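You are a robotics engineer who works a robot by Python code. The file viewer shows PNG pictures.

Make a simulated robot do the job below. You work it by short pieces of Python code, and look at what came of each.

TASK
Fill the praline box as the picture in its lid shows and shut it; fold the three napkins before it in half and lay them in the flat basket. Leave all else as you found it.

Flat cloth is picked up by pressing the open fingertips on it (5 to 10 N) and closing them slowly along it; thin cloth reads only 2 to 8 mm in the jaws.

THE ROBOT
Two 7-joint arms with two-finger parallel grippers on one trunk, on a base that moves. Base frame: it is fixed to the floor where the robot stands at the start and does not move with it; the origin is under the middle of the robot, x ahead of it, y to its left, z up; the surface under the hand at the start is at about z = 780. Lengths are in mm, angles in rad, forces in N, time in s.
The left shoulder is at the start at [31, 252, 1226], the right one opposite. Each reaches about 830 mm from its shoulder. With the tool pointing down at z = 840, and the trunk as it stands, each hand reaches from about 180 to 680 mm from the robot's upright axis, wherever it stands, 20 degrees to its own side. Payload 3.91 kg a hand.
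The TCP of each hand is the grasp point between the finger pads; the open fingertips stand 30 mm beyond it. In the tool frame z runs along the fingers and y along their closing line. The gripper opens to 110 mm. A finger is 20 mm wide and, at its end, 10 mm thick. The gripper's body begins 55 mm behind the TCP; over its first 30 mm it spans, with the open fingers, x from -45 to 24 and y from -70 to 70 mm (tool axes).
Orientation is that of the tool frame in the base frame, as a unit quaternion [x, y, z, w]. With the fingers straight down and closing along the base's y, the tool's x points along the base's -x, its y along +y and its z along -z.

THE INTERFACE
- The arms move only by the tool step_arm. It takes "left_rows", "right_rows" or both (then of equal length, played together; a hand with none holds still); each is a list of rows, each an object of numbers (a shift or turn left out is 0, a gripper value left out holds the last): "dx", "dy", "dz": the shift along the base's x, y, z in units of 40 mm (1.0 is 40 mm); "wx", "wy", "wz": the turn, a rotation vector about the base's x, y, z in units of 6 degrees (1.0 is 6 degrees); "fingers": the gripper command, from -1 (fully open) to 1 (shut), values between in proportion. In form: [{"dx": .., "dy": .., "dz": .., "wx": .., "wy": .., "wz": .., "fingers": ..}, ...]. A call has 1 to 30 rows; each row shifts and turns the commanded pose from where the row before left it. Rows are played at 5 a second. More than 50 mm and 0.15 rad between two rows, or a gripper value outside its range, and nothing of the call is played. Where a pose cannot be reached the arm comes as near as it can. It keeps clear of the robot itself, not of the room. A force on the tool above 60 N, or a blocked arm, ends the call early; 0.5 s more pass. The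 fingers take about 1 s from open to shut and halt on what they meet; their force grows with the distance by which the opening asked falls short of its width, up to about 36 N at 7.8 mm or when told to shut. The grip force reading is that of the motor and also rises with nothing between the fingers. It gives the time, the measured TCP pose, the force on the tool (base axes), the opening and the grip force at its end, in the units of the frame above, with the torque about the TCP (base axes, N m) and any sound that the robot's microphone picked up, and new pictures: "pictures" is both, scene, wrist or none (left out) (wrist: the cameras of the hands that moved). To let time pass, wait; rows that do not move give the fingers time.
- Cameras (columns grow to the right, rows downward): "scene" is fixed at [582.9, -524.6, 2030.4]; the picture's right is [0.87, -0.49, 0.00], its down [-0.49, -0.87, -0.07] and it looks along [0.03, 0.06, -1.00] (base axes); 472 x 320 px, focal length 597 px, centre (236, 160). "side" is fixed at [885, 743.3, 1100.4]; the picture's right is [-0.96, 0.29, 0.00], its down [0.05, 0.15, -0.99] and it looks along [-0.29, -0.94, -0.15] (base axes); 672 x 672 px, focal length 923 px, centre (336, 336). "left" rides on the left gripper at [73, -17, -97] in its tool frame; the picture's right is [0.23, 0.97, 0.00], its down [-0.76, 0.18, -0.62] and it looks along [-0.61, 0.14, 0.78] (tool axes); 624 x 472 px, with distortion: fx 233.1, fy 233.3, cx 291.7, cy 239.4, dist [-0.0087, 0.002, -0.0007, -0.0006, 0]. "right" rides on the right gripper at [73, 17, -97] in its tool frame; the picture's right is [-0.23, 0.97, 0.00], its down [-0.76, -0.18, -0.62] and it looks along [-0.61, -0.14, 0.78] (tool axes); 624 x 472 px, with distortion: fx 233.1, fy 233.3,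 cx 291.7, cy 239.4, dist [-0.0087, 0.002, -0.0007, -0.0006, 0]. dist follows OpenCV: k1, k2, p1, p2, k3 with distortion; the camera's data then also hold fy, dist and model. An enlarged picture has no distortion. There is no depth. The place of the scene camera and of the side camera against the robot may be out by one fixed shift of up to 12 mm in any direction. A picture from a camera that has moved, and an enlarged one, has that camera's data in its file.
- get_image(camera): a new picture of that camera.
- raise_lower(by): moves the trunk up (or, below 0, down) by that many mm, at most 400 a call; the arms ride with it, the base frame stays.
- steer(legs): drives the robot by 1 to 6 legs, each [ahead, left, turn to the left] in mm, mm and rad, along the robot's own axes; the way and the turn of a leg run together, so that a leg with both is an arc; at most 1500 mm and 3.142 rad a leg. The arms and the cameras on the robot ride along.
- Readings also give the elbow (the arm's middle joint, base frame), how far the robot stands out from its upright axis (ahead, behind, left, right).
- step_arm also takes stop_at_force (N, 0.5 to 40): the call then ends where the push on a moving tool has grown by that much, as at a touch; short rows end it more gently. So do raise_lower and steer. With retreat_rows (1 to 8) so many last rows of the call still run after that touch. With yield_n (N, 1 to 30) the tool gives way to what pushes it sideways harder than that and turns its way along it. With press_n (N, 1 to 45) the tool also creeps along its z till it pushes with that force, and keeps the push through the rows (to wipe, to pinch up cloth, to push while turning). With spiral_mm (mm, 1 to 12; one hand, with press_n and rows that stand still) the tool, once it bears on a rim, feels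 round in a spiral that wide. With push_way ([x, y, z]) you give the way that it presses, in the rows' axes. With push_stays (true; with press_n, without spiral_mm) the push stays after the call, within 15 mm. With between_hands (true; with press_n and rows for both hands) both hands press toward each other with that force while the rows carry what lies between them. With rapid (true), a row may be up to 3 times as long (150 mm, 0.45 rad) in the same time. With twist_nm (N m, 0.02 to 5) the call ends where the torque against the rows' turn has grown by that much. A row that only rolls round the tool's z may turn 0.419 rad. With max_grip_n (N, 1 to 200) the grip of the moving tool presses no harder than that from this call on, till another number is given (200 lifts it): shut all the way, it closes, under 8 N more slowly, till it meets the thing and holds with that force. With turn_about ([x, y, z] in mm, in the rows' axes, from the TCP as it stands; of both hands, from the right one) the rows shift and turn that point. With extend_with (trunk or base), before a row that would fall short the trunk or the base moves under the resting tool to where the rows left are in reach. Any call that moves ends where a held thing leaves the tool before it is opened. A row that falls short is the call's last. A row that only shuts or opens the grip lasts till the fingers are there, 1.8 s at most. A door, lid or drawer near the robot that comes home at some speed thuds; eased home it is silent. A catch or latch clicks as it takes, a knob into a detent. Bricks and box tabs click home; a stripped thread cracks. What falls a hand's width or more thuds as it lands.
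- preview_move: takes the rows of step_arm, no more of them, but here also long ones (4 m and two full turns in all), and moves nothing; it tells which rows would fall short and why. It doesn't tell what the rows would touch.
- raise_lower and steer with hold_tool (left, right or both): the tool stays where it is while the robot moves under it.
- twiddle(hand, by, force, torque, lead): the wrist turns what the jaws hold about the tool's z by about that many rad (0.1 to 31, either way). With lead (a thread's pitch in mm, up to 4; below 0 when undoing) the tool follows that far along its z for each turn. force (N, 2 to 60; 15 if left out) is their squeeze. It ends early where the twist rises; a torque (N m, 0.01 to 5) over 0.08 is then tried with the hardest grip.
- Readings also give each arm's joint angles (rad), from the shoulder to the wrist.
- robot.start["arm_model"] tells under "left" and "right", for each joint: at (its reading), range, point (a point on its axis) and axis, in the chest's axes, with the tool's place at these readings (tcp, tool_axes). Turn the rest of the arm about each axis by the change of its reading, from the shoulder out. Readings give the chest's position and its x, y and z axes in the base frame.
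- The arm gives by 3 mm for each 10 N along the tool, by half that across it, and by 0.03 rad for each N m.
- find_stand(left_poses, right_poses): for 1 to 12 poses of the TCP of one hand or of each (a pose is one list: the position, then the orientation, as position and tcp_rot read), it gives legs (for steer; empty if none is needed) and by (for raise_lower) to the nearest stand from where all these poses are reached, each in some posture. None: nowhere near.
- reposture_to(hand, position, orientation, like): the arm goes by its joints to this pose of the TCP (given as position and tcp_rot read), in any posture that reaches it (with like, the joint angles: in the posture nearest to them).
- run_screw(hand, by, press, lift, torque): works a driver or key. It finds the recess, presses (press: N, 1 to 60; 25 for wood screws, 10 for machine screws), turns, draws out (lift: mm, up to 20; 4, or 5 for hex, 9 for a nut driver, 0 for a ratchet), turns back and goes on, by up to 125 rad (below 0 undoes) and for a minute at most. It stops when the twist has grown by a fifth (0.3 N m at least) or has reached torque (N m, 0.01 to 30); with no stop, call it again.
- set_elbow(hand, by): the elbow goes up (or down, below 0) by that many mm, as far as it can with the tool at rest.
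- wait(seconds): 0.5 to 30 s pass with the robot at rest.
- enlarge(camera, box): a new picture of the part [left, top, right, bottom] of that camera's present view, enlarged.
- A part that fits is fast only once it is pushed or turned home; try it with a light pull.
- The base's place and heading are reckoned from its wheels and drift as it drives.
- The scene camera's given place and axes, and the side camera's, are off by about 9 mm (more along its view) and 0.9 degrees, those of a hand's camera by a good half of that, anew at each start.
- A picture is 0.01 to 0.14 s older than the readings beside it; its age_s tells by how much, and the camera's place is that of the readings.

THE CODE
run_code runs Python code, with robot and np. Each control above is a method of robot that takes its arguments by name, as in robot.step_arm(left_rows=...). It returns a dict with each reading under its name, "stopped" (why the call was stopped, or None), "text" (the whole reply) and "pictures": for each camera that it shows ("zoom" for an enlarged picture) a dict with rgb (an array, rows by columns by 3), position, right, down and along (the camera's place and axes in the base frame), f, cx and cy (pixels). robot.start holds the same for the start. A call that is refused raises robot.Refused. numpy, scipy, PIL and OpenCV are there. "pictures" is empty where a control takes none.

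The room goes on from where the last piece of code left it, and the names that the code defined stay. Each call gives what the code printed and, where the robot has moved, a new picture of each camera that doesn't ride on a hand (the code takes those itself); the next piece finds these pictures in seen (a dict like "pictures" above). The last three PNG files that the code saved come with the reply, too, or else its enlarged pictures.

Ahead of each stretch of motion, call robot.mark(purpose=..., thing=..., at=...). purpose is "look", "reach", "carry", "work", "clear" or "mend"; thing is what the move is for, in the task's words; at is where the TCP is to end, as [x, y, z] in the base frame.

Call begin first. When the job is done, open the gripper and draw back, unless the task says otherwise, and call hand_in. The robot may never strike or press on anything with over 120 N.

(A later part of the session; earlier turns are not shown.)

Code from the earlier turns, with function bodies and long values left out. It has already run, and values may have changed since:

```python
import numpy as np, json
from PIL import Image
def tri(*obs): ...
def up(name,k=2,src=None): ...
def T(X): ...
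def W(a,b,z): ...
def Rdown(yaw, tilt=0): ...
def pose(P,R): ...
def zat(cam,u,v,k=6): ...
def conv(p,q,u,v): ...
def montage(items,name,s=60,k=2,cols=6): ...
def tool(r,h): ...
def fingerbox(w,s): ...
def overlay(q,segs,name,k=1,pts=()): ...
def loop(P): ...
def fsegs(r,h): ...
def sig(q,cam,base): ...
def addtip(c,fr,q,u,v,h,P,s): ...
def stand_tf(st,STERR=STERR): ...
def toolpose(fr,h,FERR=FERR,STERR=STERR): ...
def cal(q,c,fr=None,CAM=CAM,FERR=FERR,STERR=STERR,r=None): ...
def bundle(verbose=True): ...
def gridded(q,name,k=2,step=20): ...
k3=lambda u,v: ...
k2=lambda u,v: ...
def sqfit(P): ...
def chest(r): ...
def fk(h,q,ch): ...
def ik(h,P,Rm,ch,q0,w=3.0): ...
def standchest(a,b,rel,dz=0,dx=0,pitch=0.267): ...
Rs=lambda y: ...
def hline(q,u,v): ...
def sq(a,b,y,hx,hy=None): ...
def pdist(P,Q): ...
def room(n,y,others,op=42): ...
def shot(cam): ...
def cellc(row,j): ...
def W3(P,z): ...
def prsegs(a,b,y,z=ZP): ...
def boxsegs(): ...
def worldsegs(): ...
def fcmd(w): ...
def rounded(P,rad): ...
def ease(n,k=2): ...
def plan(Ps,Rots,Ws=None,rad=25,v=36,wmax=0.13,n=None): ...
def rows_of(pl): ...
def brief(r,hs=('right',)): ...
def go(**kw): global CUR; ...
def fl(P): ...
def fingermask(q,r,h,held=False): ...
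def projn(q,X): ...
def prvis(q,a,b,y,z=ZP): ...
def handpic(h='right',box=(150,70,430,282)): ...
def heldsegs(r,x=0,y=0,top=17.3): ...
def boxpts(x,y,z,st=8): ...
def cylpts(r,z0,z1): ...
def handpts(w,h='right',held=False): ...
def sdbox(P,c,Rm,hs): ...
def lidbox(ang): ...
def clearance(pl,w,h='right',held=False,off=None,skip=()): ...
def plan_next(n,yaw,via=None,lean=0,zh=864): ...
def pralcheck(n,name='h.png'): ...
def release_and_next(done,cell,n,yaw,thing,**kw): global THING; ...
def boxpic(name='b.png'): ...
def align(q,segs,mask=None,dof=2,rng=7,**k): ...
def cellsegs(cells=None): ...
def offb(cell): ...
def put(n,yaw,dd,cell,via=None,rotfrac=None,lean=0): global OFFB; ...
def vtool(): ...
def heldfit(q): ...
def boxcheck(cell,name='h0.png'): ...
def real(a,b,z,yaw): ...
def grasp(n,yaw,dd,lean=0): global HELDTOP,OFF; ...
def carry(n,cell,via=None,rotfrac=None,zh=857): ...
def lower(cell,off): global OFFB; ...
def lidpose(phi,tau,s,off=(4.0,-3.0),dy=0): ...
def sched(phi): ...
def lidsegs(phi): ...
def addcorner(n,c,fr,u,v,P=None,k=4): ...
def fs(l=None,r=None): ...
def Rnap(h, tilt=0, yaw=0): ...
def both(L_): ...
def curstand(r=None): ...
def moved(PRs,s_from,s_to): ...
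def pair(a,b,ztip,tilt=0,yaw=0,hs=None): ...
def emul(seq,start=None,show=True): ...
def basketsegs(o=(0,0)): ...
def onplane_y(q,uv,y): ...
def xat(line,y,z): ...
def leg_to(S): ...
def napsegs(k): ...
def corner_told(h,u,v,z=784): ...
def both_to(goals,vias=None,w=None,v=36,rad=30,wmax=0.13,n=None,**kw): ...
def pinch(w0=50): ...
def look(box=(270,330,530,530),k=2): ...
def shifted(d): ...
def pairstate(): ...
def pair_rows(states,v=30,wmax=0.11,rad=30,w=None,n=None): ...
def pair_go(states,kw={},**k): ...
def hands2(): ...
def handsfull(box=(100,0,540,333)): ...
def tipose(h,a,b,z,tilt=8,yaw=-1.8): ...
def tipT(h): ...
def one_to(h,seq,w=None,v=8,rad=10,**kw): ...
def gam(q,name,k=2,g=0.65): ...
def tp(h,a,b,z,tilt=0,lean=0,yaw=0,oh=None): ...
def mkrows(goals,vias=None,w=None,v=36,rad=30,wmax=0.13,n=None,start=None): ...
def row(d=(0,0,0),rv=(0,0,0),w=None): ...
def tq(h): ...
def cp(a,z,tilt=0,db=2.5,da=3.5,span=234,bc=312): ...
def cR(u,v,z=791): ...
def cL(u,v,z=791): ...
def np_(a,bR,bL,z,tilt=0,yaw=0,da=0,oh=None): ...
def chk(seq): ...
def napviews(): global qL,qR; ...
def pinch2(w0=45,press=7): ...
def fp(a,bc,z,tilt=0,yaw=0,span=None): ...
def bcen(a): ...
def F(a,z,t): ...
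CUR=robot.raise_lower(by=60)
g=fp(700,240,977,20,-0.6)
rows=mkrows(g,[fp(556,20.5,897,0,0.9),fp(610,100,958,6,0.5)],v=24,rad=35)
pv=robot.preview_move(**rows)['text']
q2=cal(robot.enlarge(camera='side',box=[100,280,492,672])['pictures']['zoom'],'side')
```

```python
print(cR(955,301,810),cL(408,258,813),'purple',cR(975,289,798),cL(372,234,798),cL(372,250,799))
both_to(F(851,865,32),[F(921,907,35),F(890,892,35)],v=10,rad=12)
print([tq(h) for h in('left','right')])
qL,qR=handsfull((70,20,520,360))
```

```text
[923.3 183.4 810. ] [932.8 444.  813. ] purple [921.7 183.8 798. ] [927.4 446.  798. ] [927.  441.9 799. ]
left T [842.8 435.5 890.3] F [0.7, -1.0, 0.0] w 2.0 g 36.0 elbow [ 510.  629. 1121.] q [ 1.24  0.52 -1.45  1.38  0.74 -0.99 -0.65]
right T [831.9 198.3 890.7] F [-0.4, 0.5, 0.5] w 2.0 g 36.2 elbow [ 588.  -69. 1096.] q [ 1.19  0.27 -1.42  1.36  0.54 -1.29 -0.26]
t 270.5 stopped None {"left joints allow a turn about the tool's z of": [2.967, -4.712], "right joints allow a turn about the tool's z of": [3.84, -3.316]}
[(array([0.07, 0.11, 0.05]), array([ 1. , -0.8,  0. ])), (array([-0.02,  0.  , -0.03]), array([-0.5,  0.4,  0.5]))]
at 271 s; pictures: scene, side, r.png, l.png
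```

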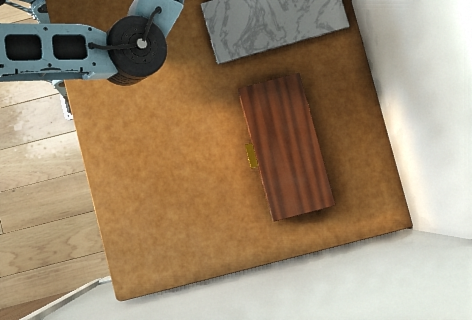

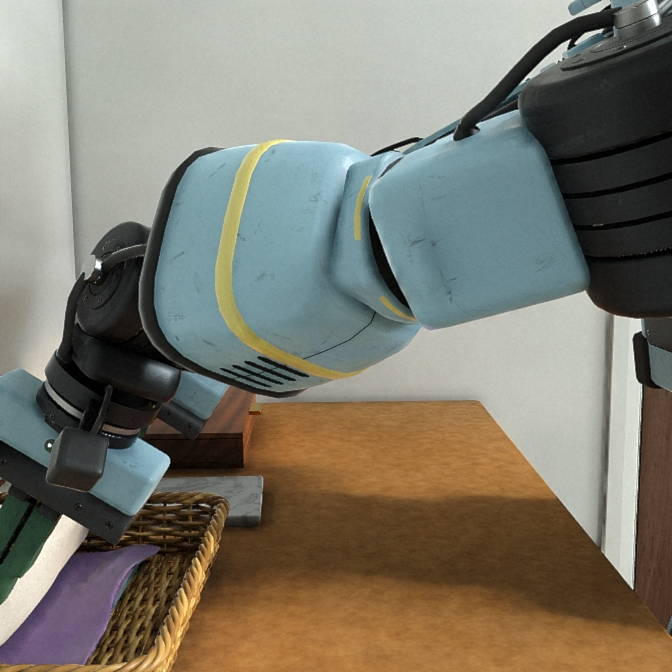

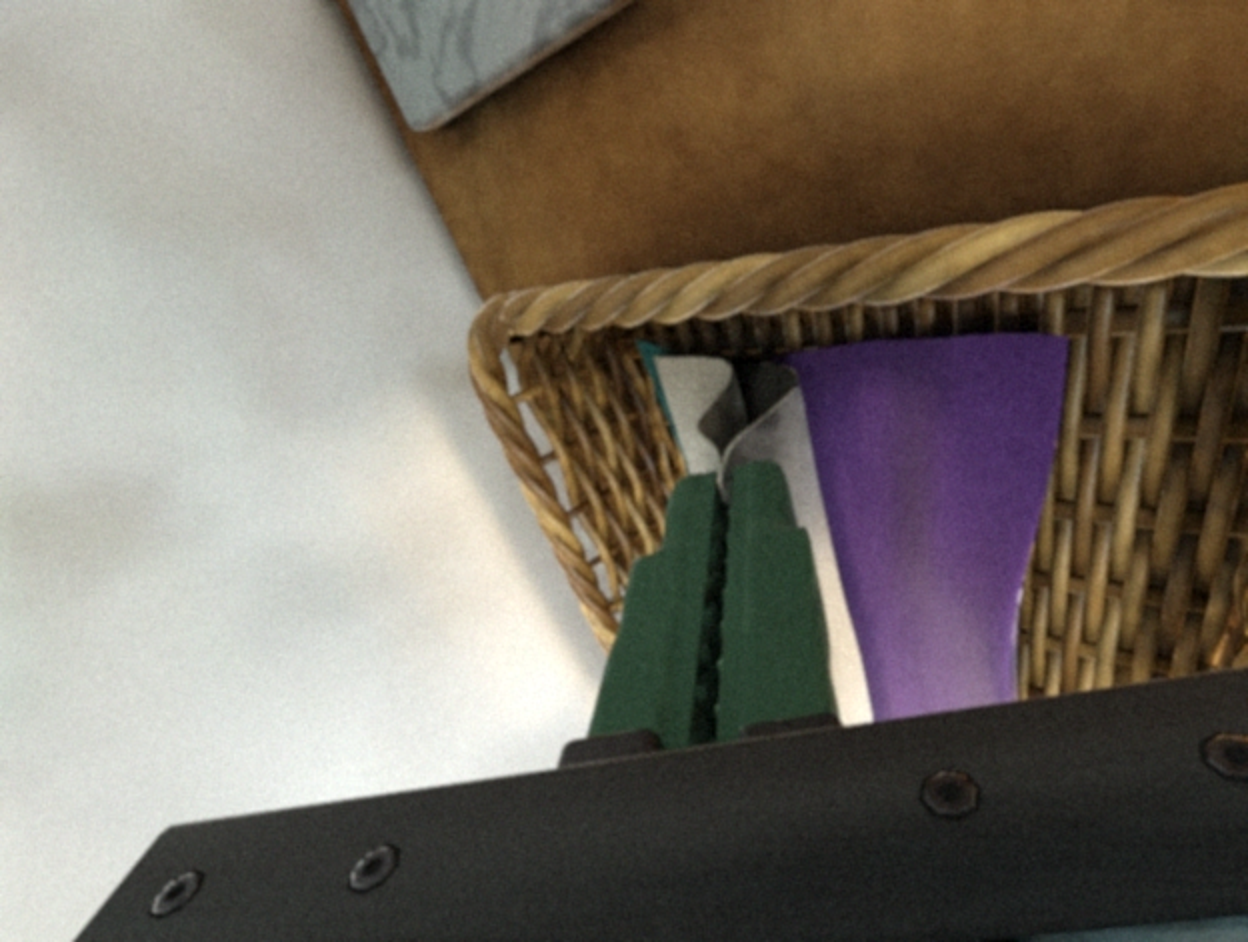

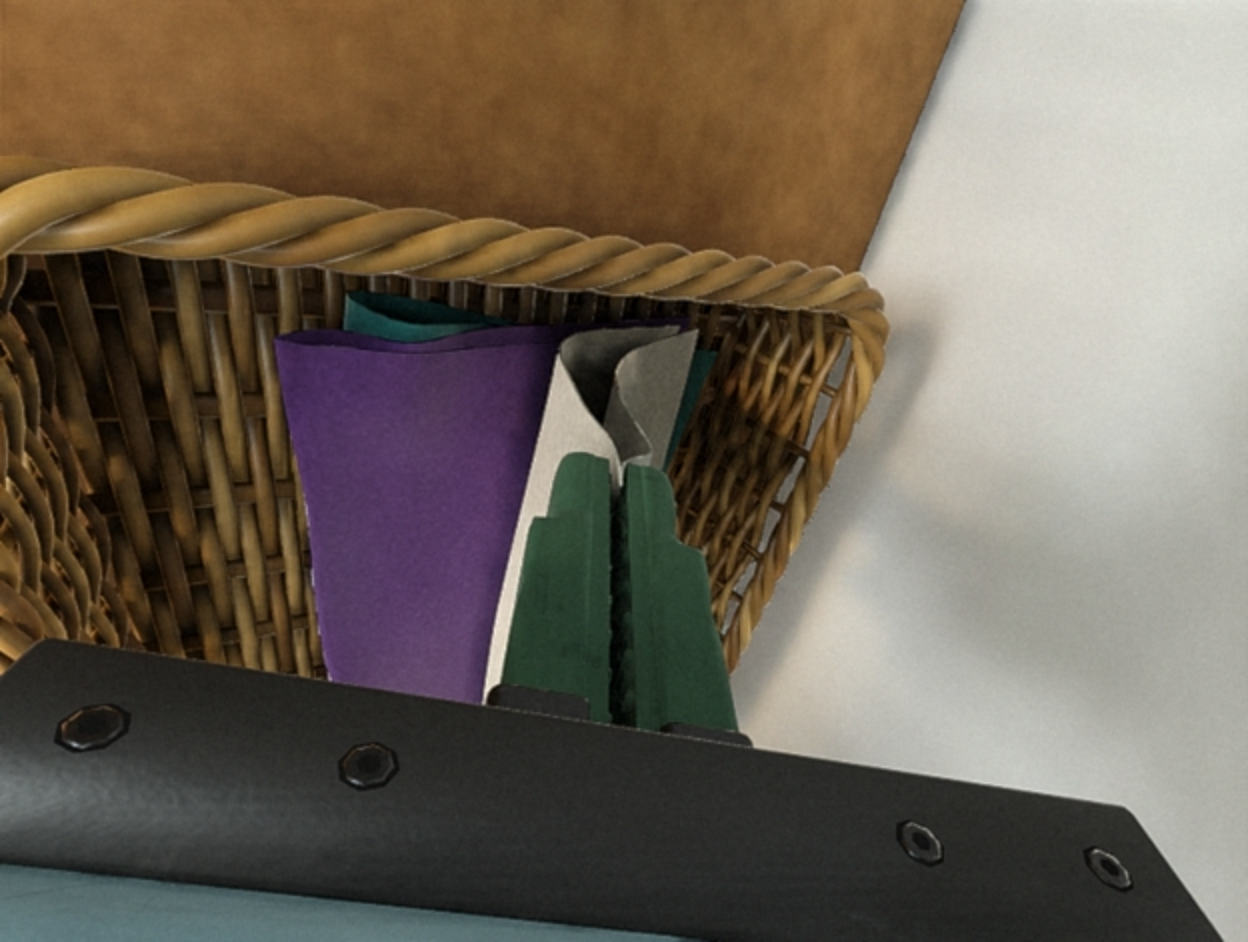

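```python
print(cR(654,356,802),cL(680,326,801),cL(698,330,803))
both_to(F(810,818,30),[F(827,843,31)],v=10,rad=12)
print([tq(h) for h in('left','right')])
qL,qR=handsfull((100,40,520,355))
```

```text
[918.8 178.5 802. ] [918.6 444.4 801. ] [924.6 444.  803. ]
left T [802.  437.1 843.6] F [0.5, -0.9, 0.1] w 2.0 g 35.8 elbow [ 489.  640. 1099.] q [ 1.14  0.56 -1.47  1.45  0.66 -0.98 -0.58]
right T [793.1 200.3 844.4] F [-0.7, 0.2, 0.8] w 2.0 g 36.0 elbow [ 573.  -72. 1071.] q [ 1.1   0.27 -1.45  1.4   0.48 -1.29 -0.2 ]
t 272.9 stopped None {"left joints allow a turn about the tool's z of": [3.142, -4.538], "right joints allow a turn about the tool's z of": [3.665, -3.491]}
[(array([0.09, 0.1 , 0.06]), array([ 0.7, -0.7,  0.1])), (array([ 0.01, -0.01,  0.  ]), array([-0.7, -0. ,  0.8]))]
at 273 s; pictures: scene, side, r.png, l.png
```

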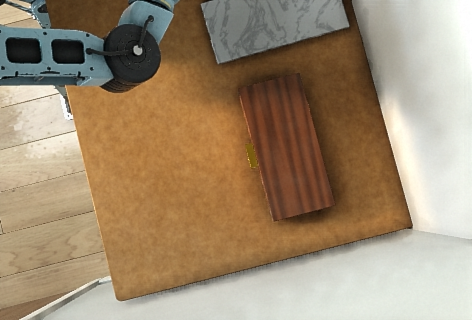

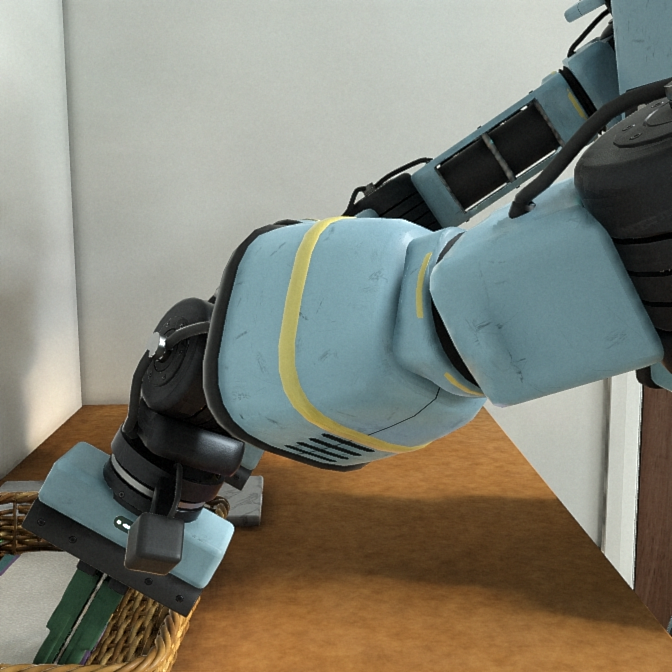

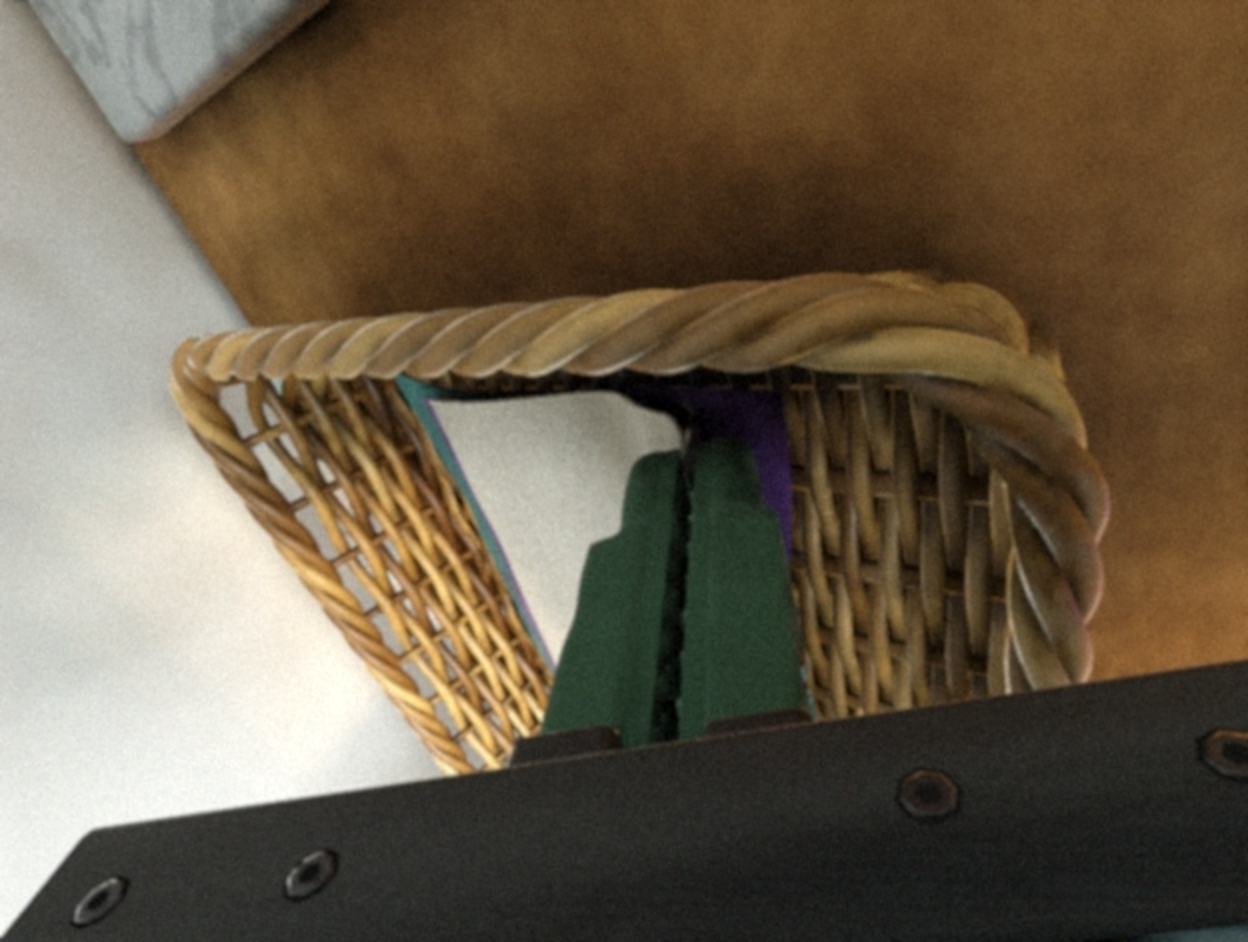

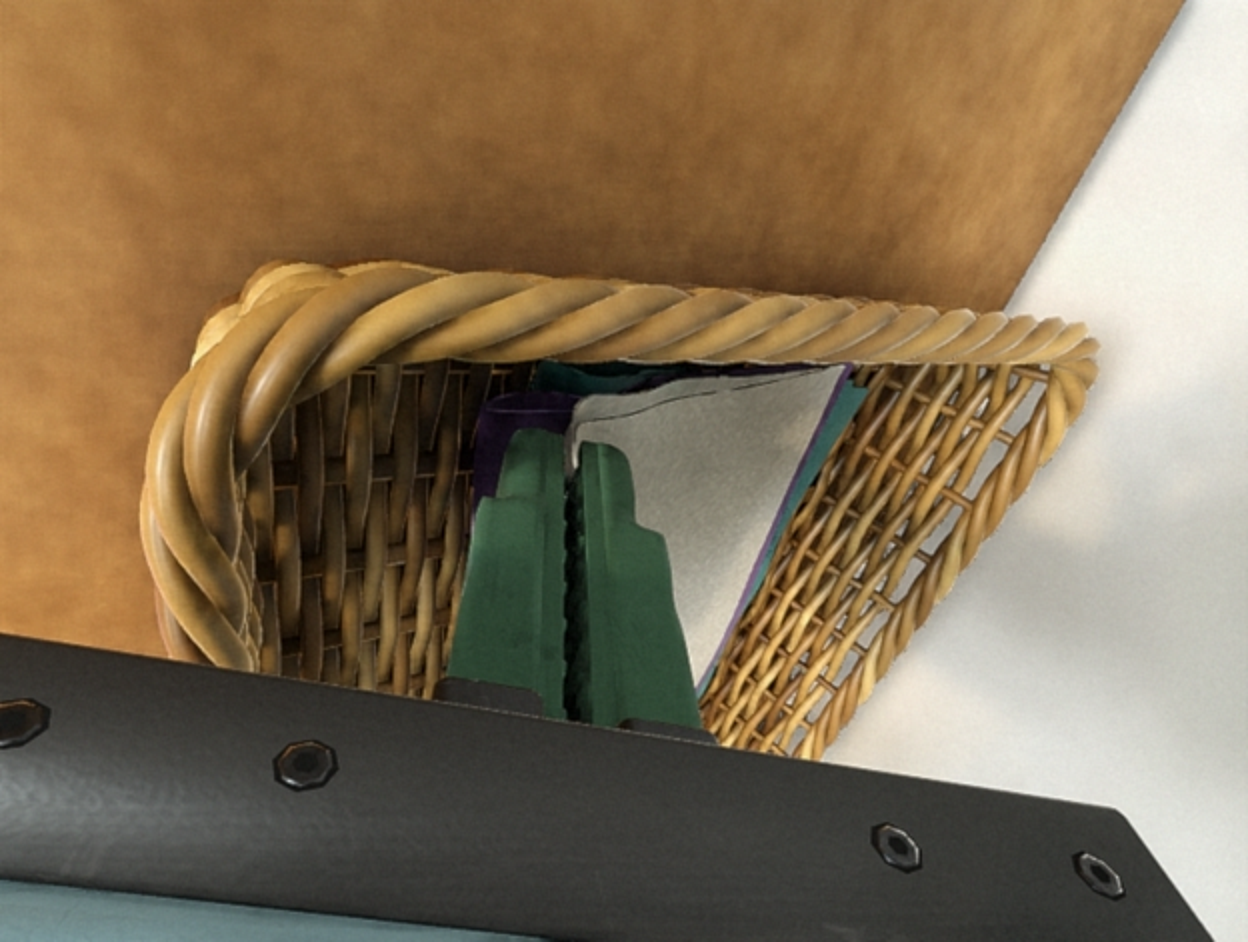

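```python
robot.mark(purpose='clear',thing='white napkin',at=[float(x) for x in F(690,990,15)['right'][0]])
def back(s):
    return [row((0,0,1),w=9),row((-1,0,2),w=16),row((-3,0,5)),row((-6,0,10)),row((-8,0,14)),row((-11,0,19)),
            row((-14,2*s,24),(0,2,0),w=30),row((-18,4*s,27),(0,3,0),w=50),row((-20,5*s,27),(0,4,0),w=70),row((-19,5*s,22),(0,3,0),w=90),row((-14,3*s,15),(0,2,0),w=108),row((-6,1*s,6),(0,1,0))]
rows=dict(left_rows=back(1),right_rows=back(-1))
for k in rows: rows[k][-1]['fingers']=-1.0
pv=robot.preview_move(**rows)['text']; assert 'every row' in pv,pv
go(**rows)
for h in('left','right'): print(h,tipT(h).round(1))
qL,qR=handsfull((130,40,490,310))
q2=cal(robot.enlarge(camera='side',box=[0,420,252,672])['pictures']['zoom'],'side'); gam(q2,'s.png',2,0.8)
```

```text
left T [ 682.3  456.9 1015.5] F [0.4, -0.3, -0.4] w 109.9 g 0.1 elbow [ 461.  716. 1183.] q [ 1.38  0.84 -1.35  2.04  1.14 -1.5  -0.52]
right T [ 672.5  180.4 1015.6] F [-0.4, 0.0, 0.7] w 109.9 g 0.0 elbow [ 601. -119. 1144.] q [ 1.32  0.43 -1.33  2.    1.01 -1.8  -0.01]
t 275.9 stopped None {"left joints allow a turn about the tool's z of": [2.618, -3.84], "right joints allow a turn about the tool's z of": [3.142, -3.142]}
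left [686.1 449.5 986.5]
right [679.1 172.7 986.6]
at 276 s; pictures: scene, side, r.png, l.png, s.png
```

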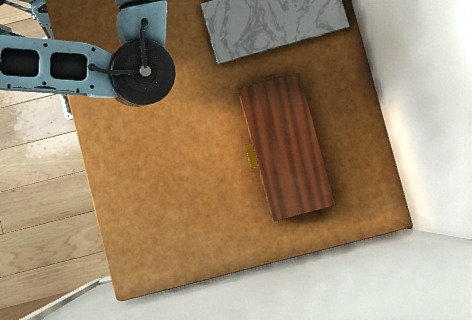

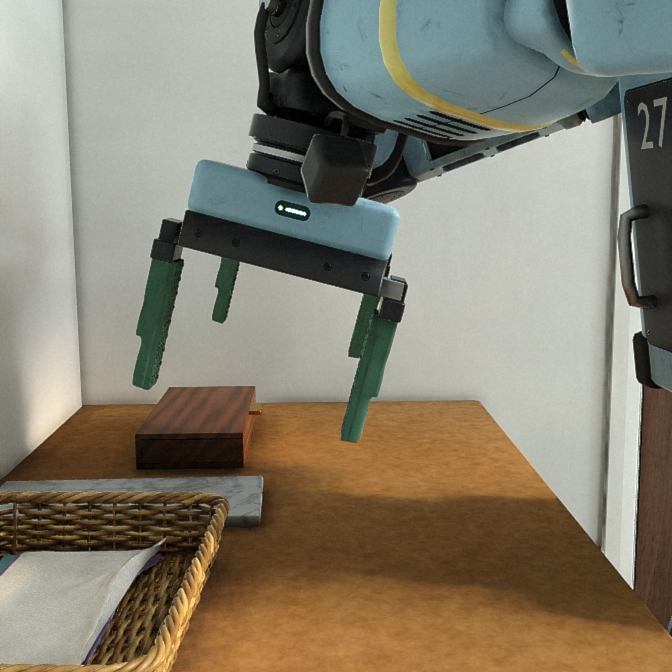

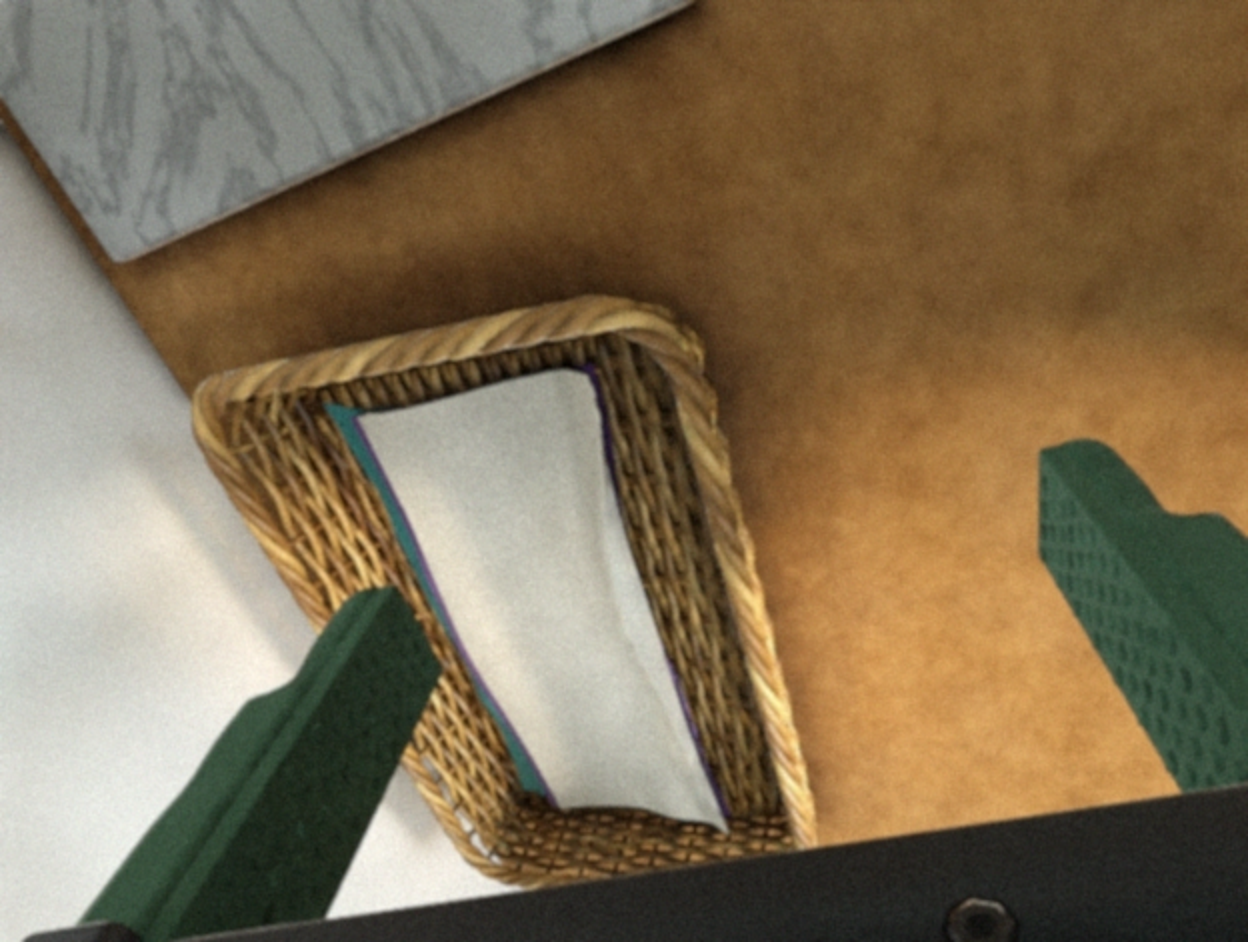

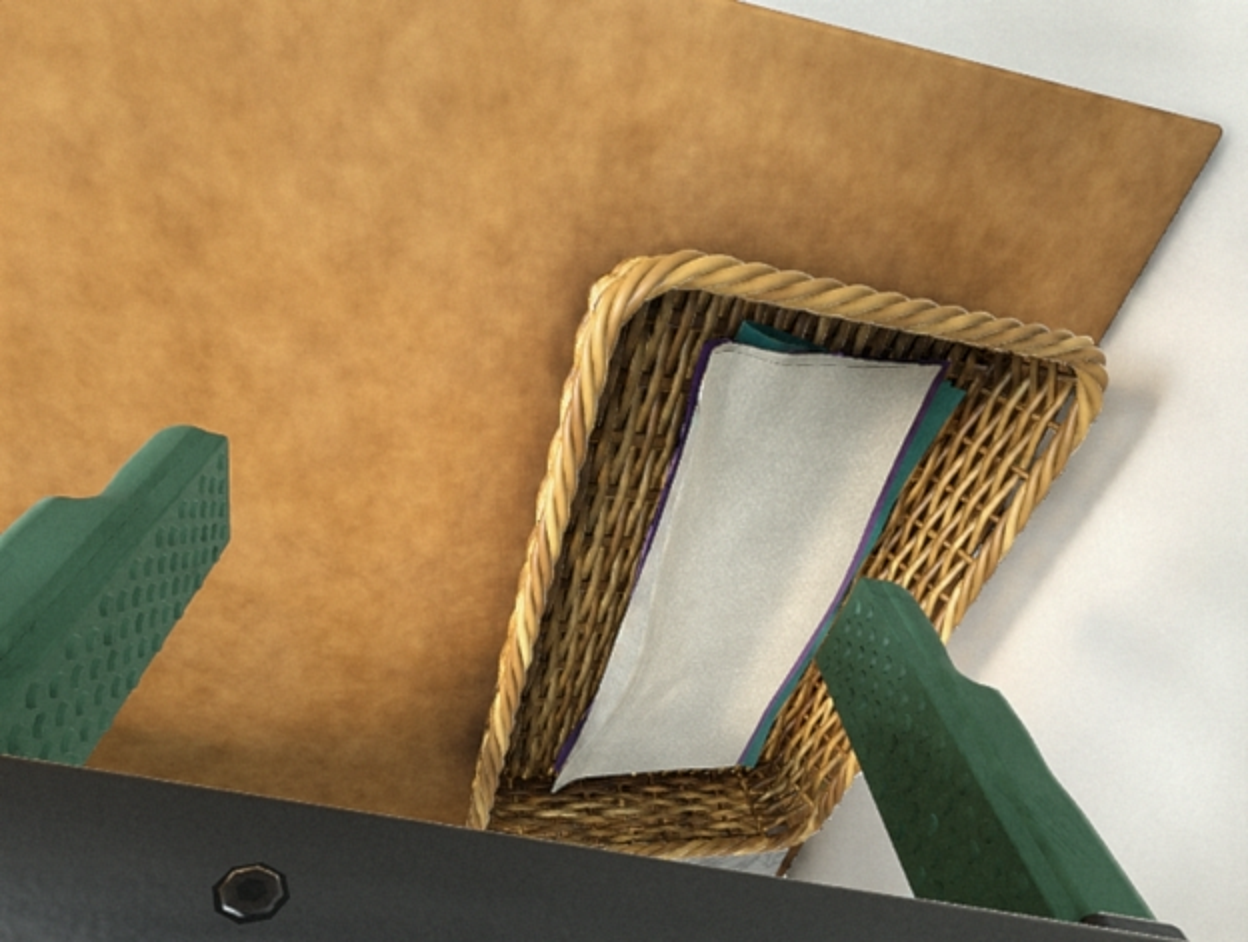

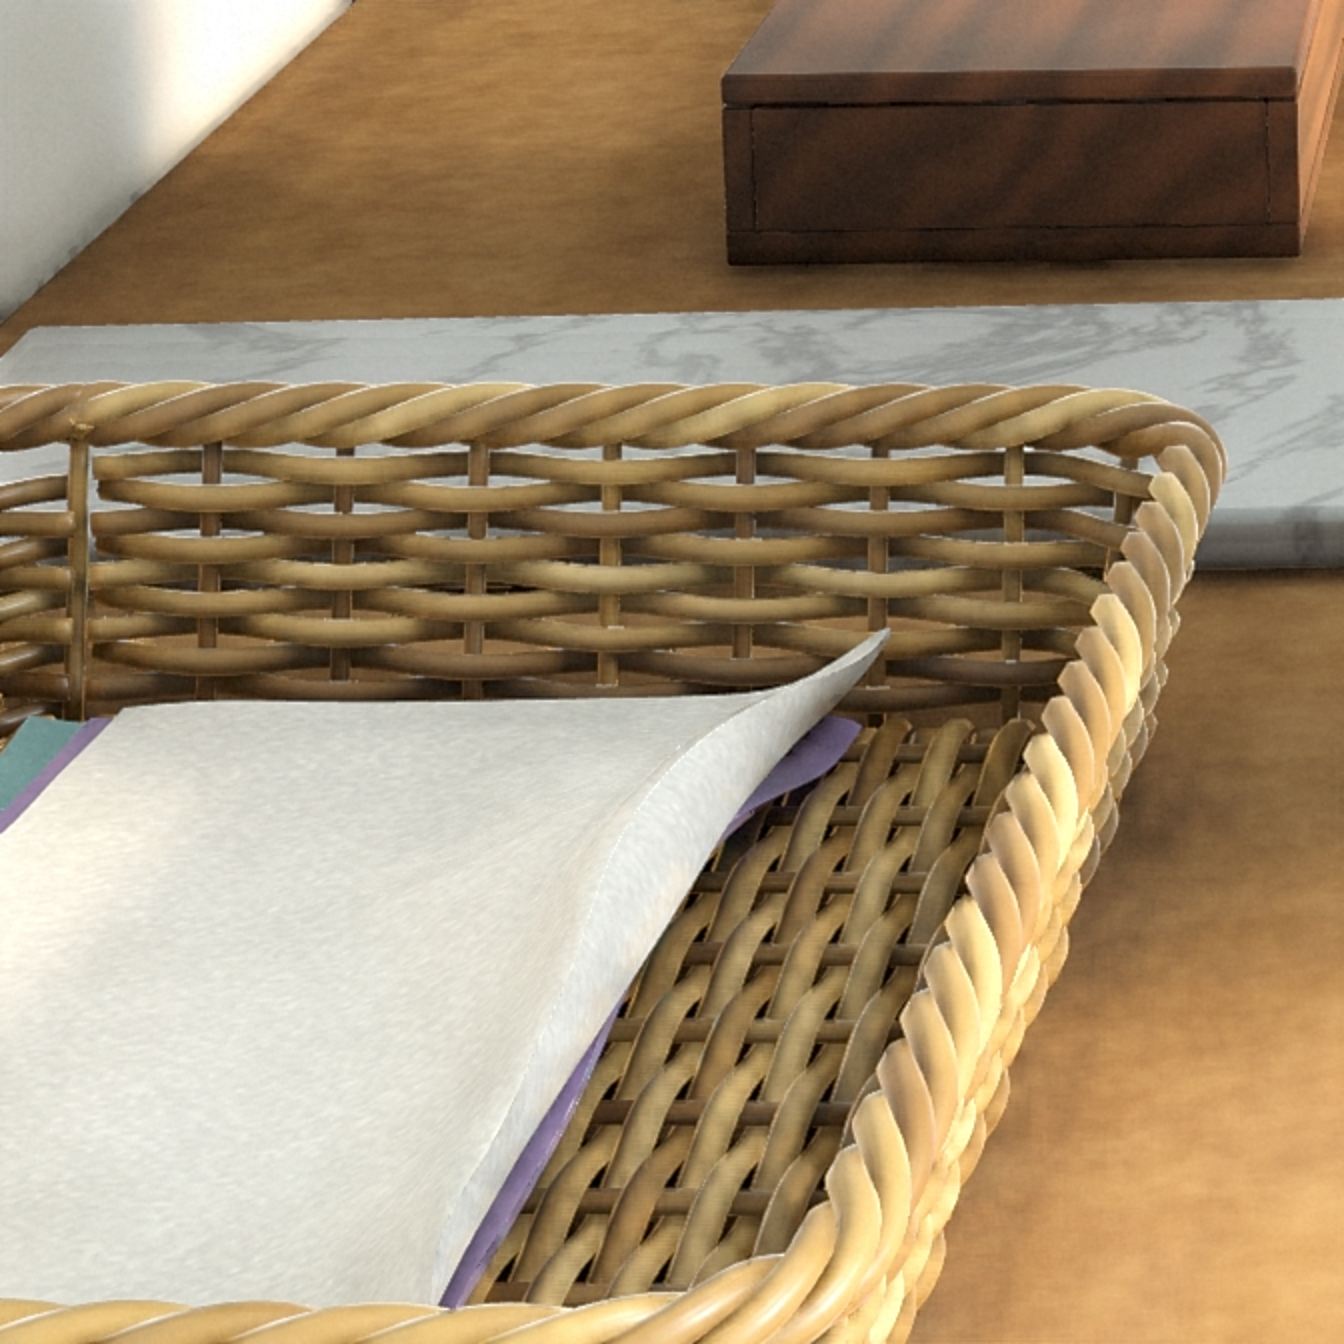

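```python
X,e=tri((q2,*k2(888,630)),(qL,*k2(553,793))); print('white fold tip R',T(X).round(1),np.round(e,1))
print('white',cR(357,417,802),cR(592,376,817),cL(938,365,802),cL(715,347,812))
zl=robot.enlarge(camera='left',box=[320,120,424,198])['pictures']['zoom']; zr=robot.enlarge(camera='right',box=[160,128,264,206])['pictures']['zoom']
Image.fromarray(np.hstack([zl['rgb'][:460],zr['rgb'][:460]])).save('hh.png')
s0=robot.start['pictures']; a=np.hstack([s0['scene']['rgb'],shot('scene')['rgb']]); Image.fromarray(a).resize((a.shape[1]*3//2,a.shape[0]*3//2)).save('sc.png')
b=np.hstack([s0['side']['rgb'],shot('side')['rgb']]); Image.fromarray(b).save('s.png')
```

```text
white fold tip R [786.3 205.9 819. ] [2.1 2.1]
white [910.6 183.  802. ] [781.8 181.2 817. ] [913.8 445.2 802. ] [800.3 441.9 812. ]
at 276 s; pictures: hh.png, sc.png, s.png
```

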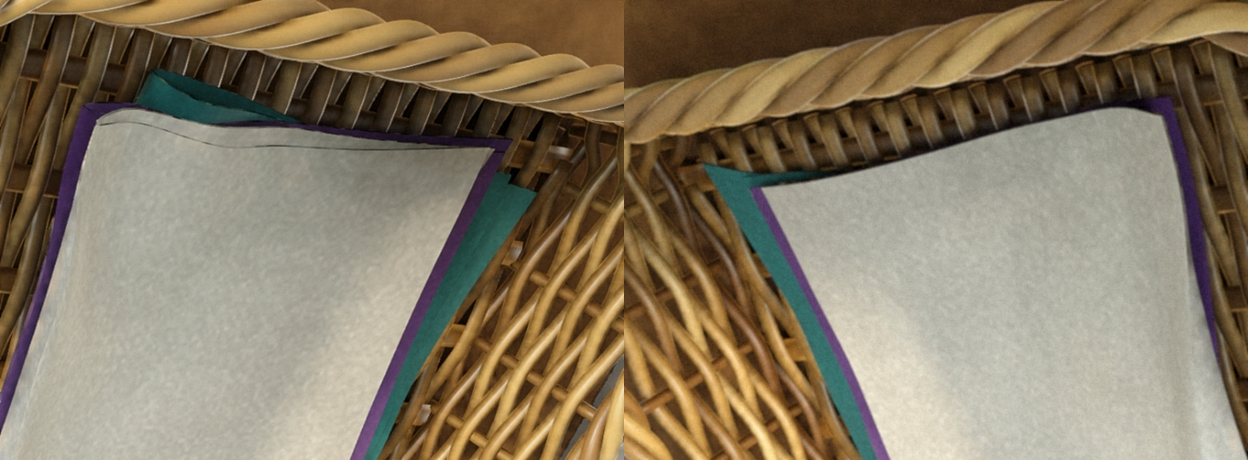

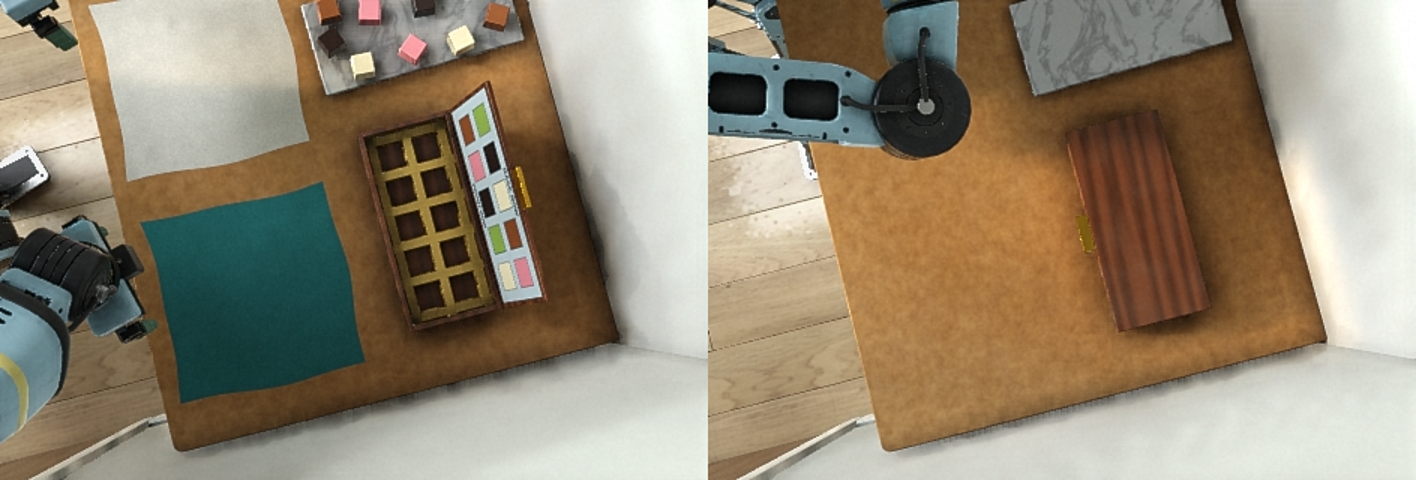

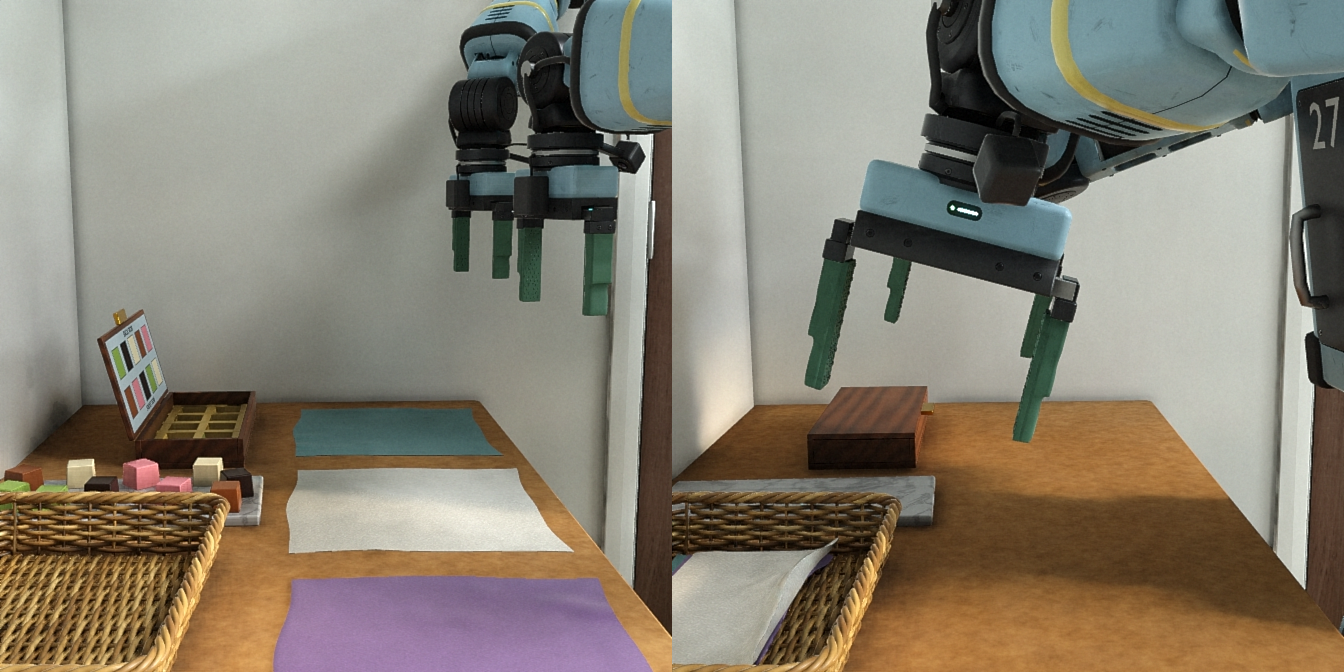

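Request:
hand_in()

```text
Handed in.
```

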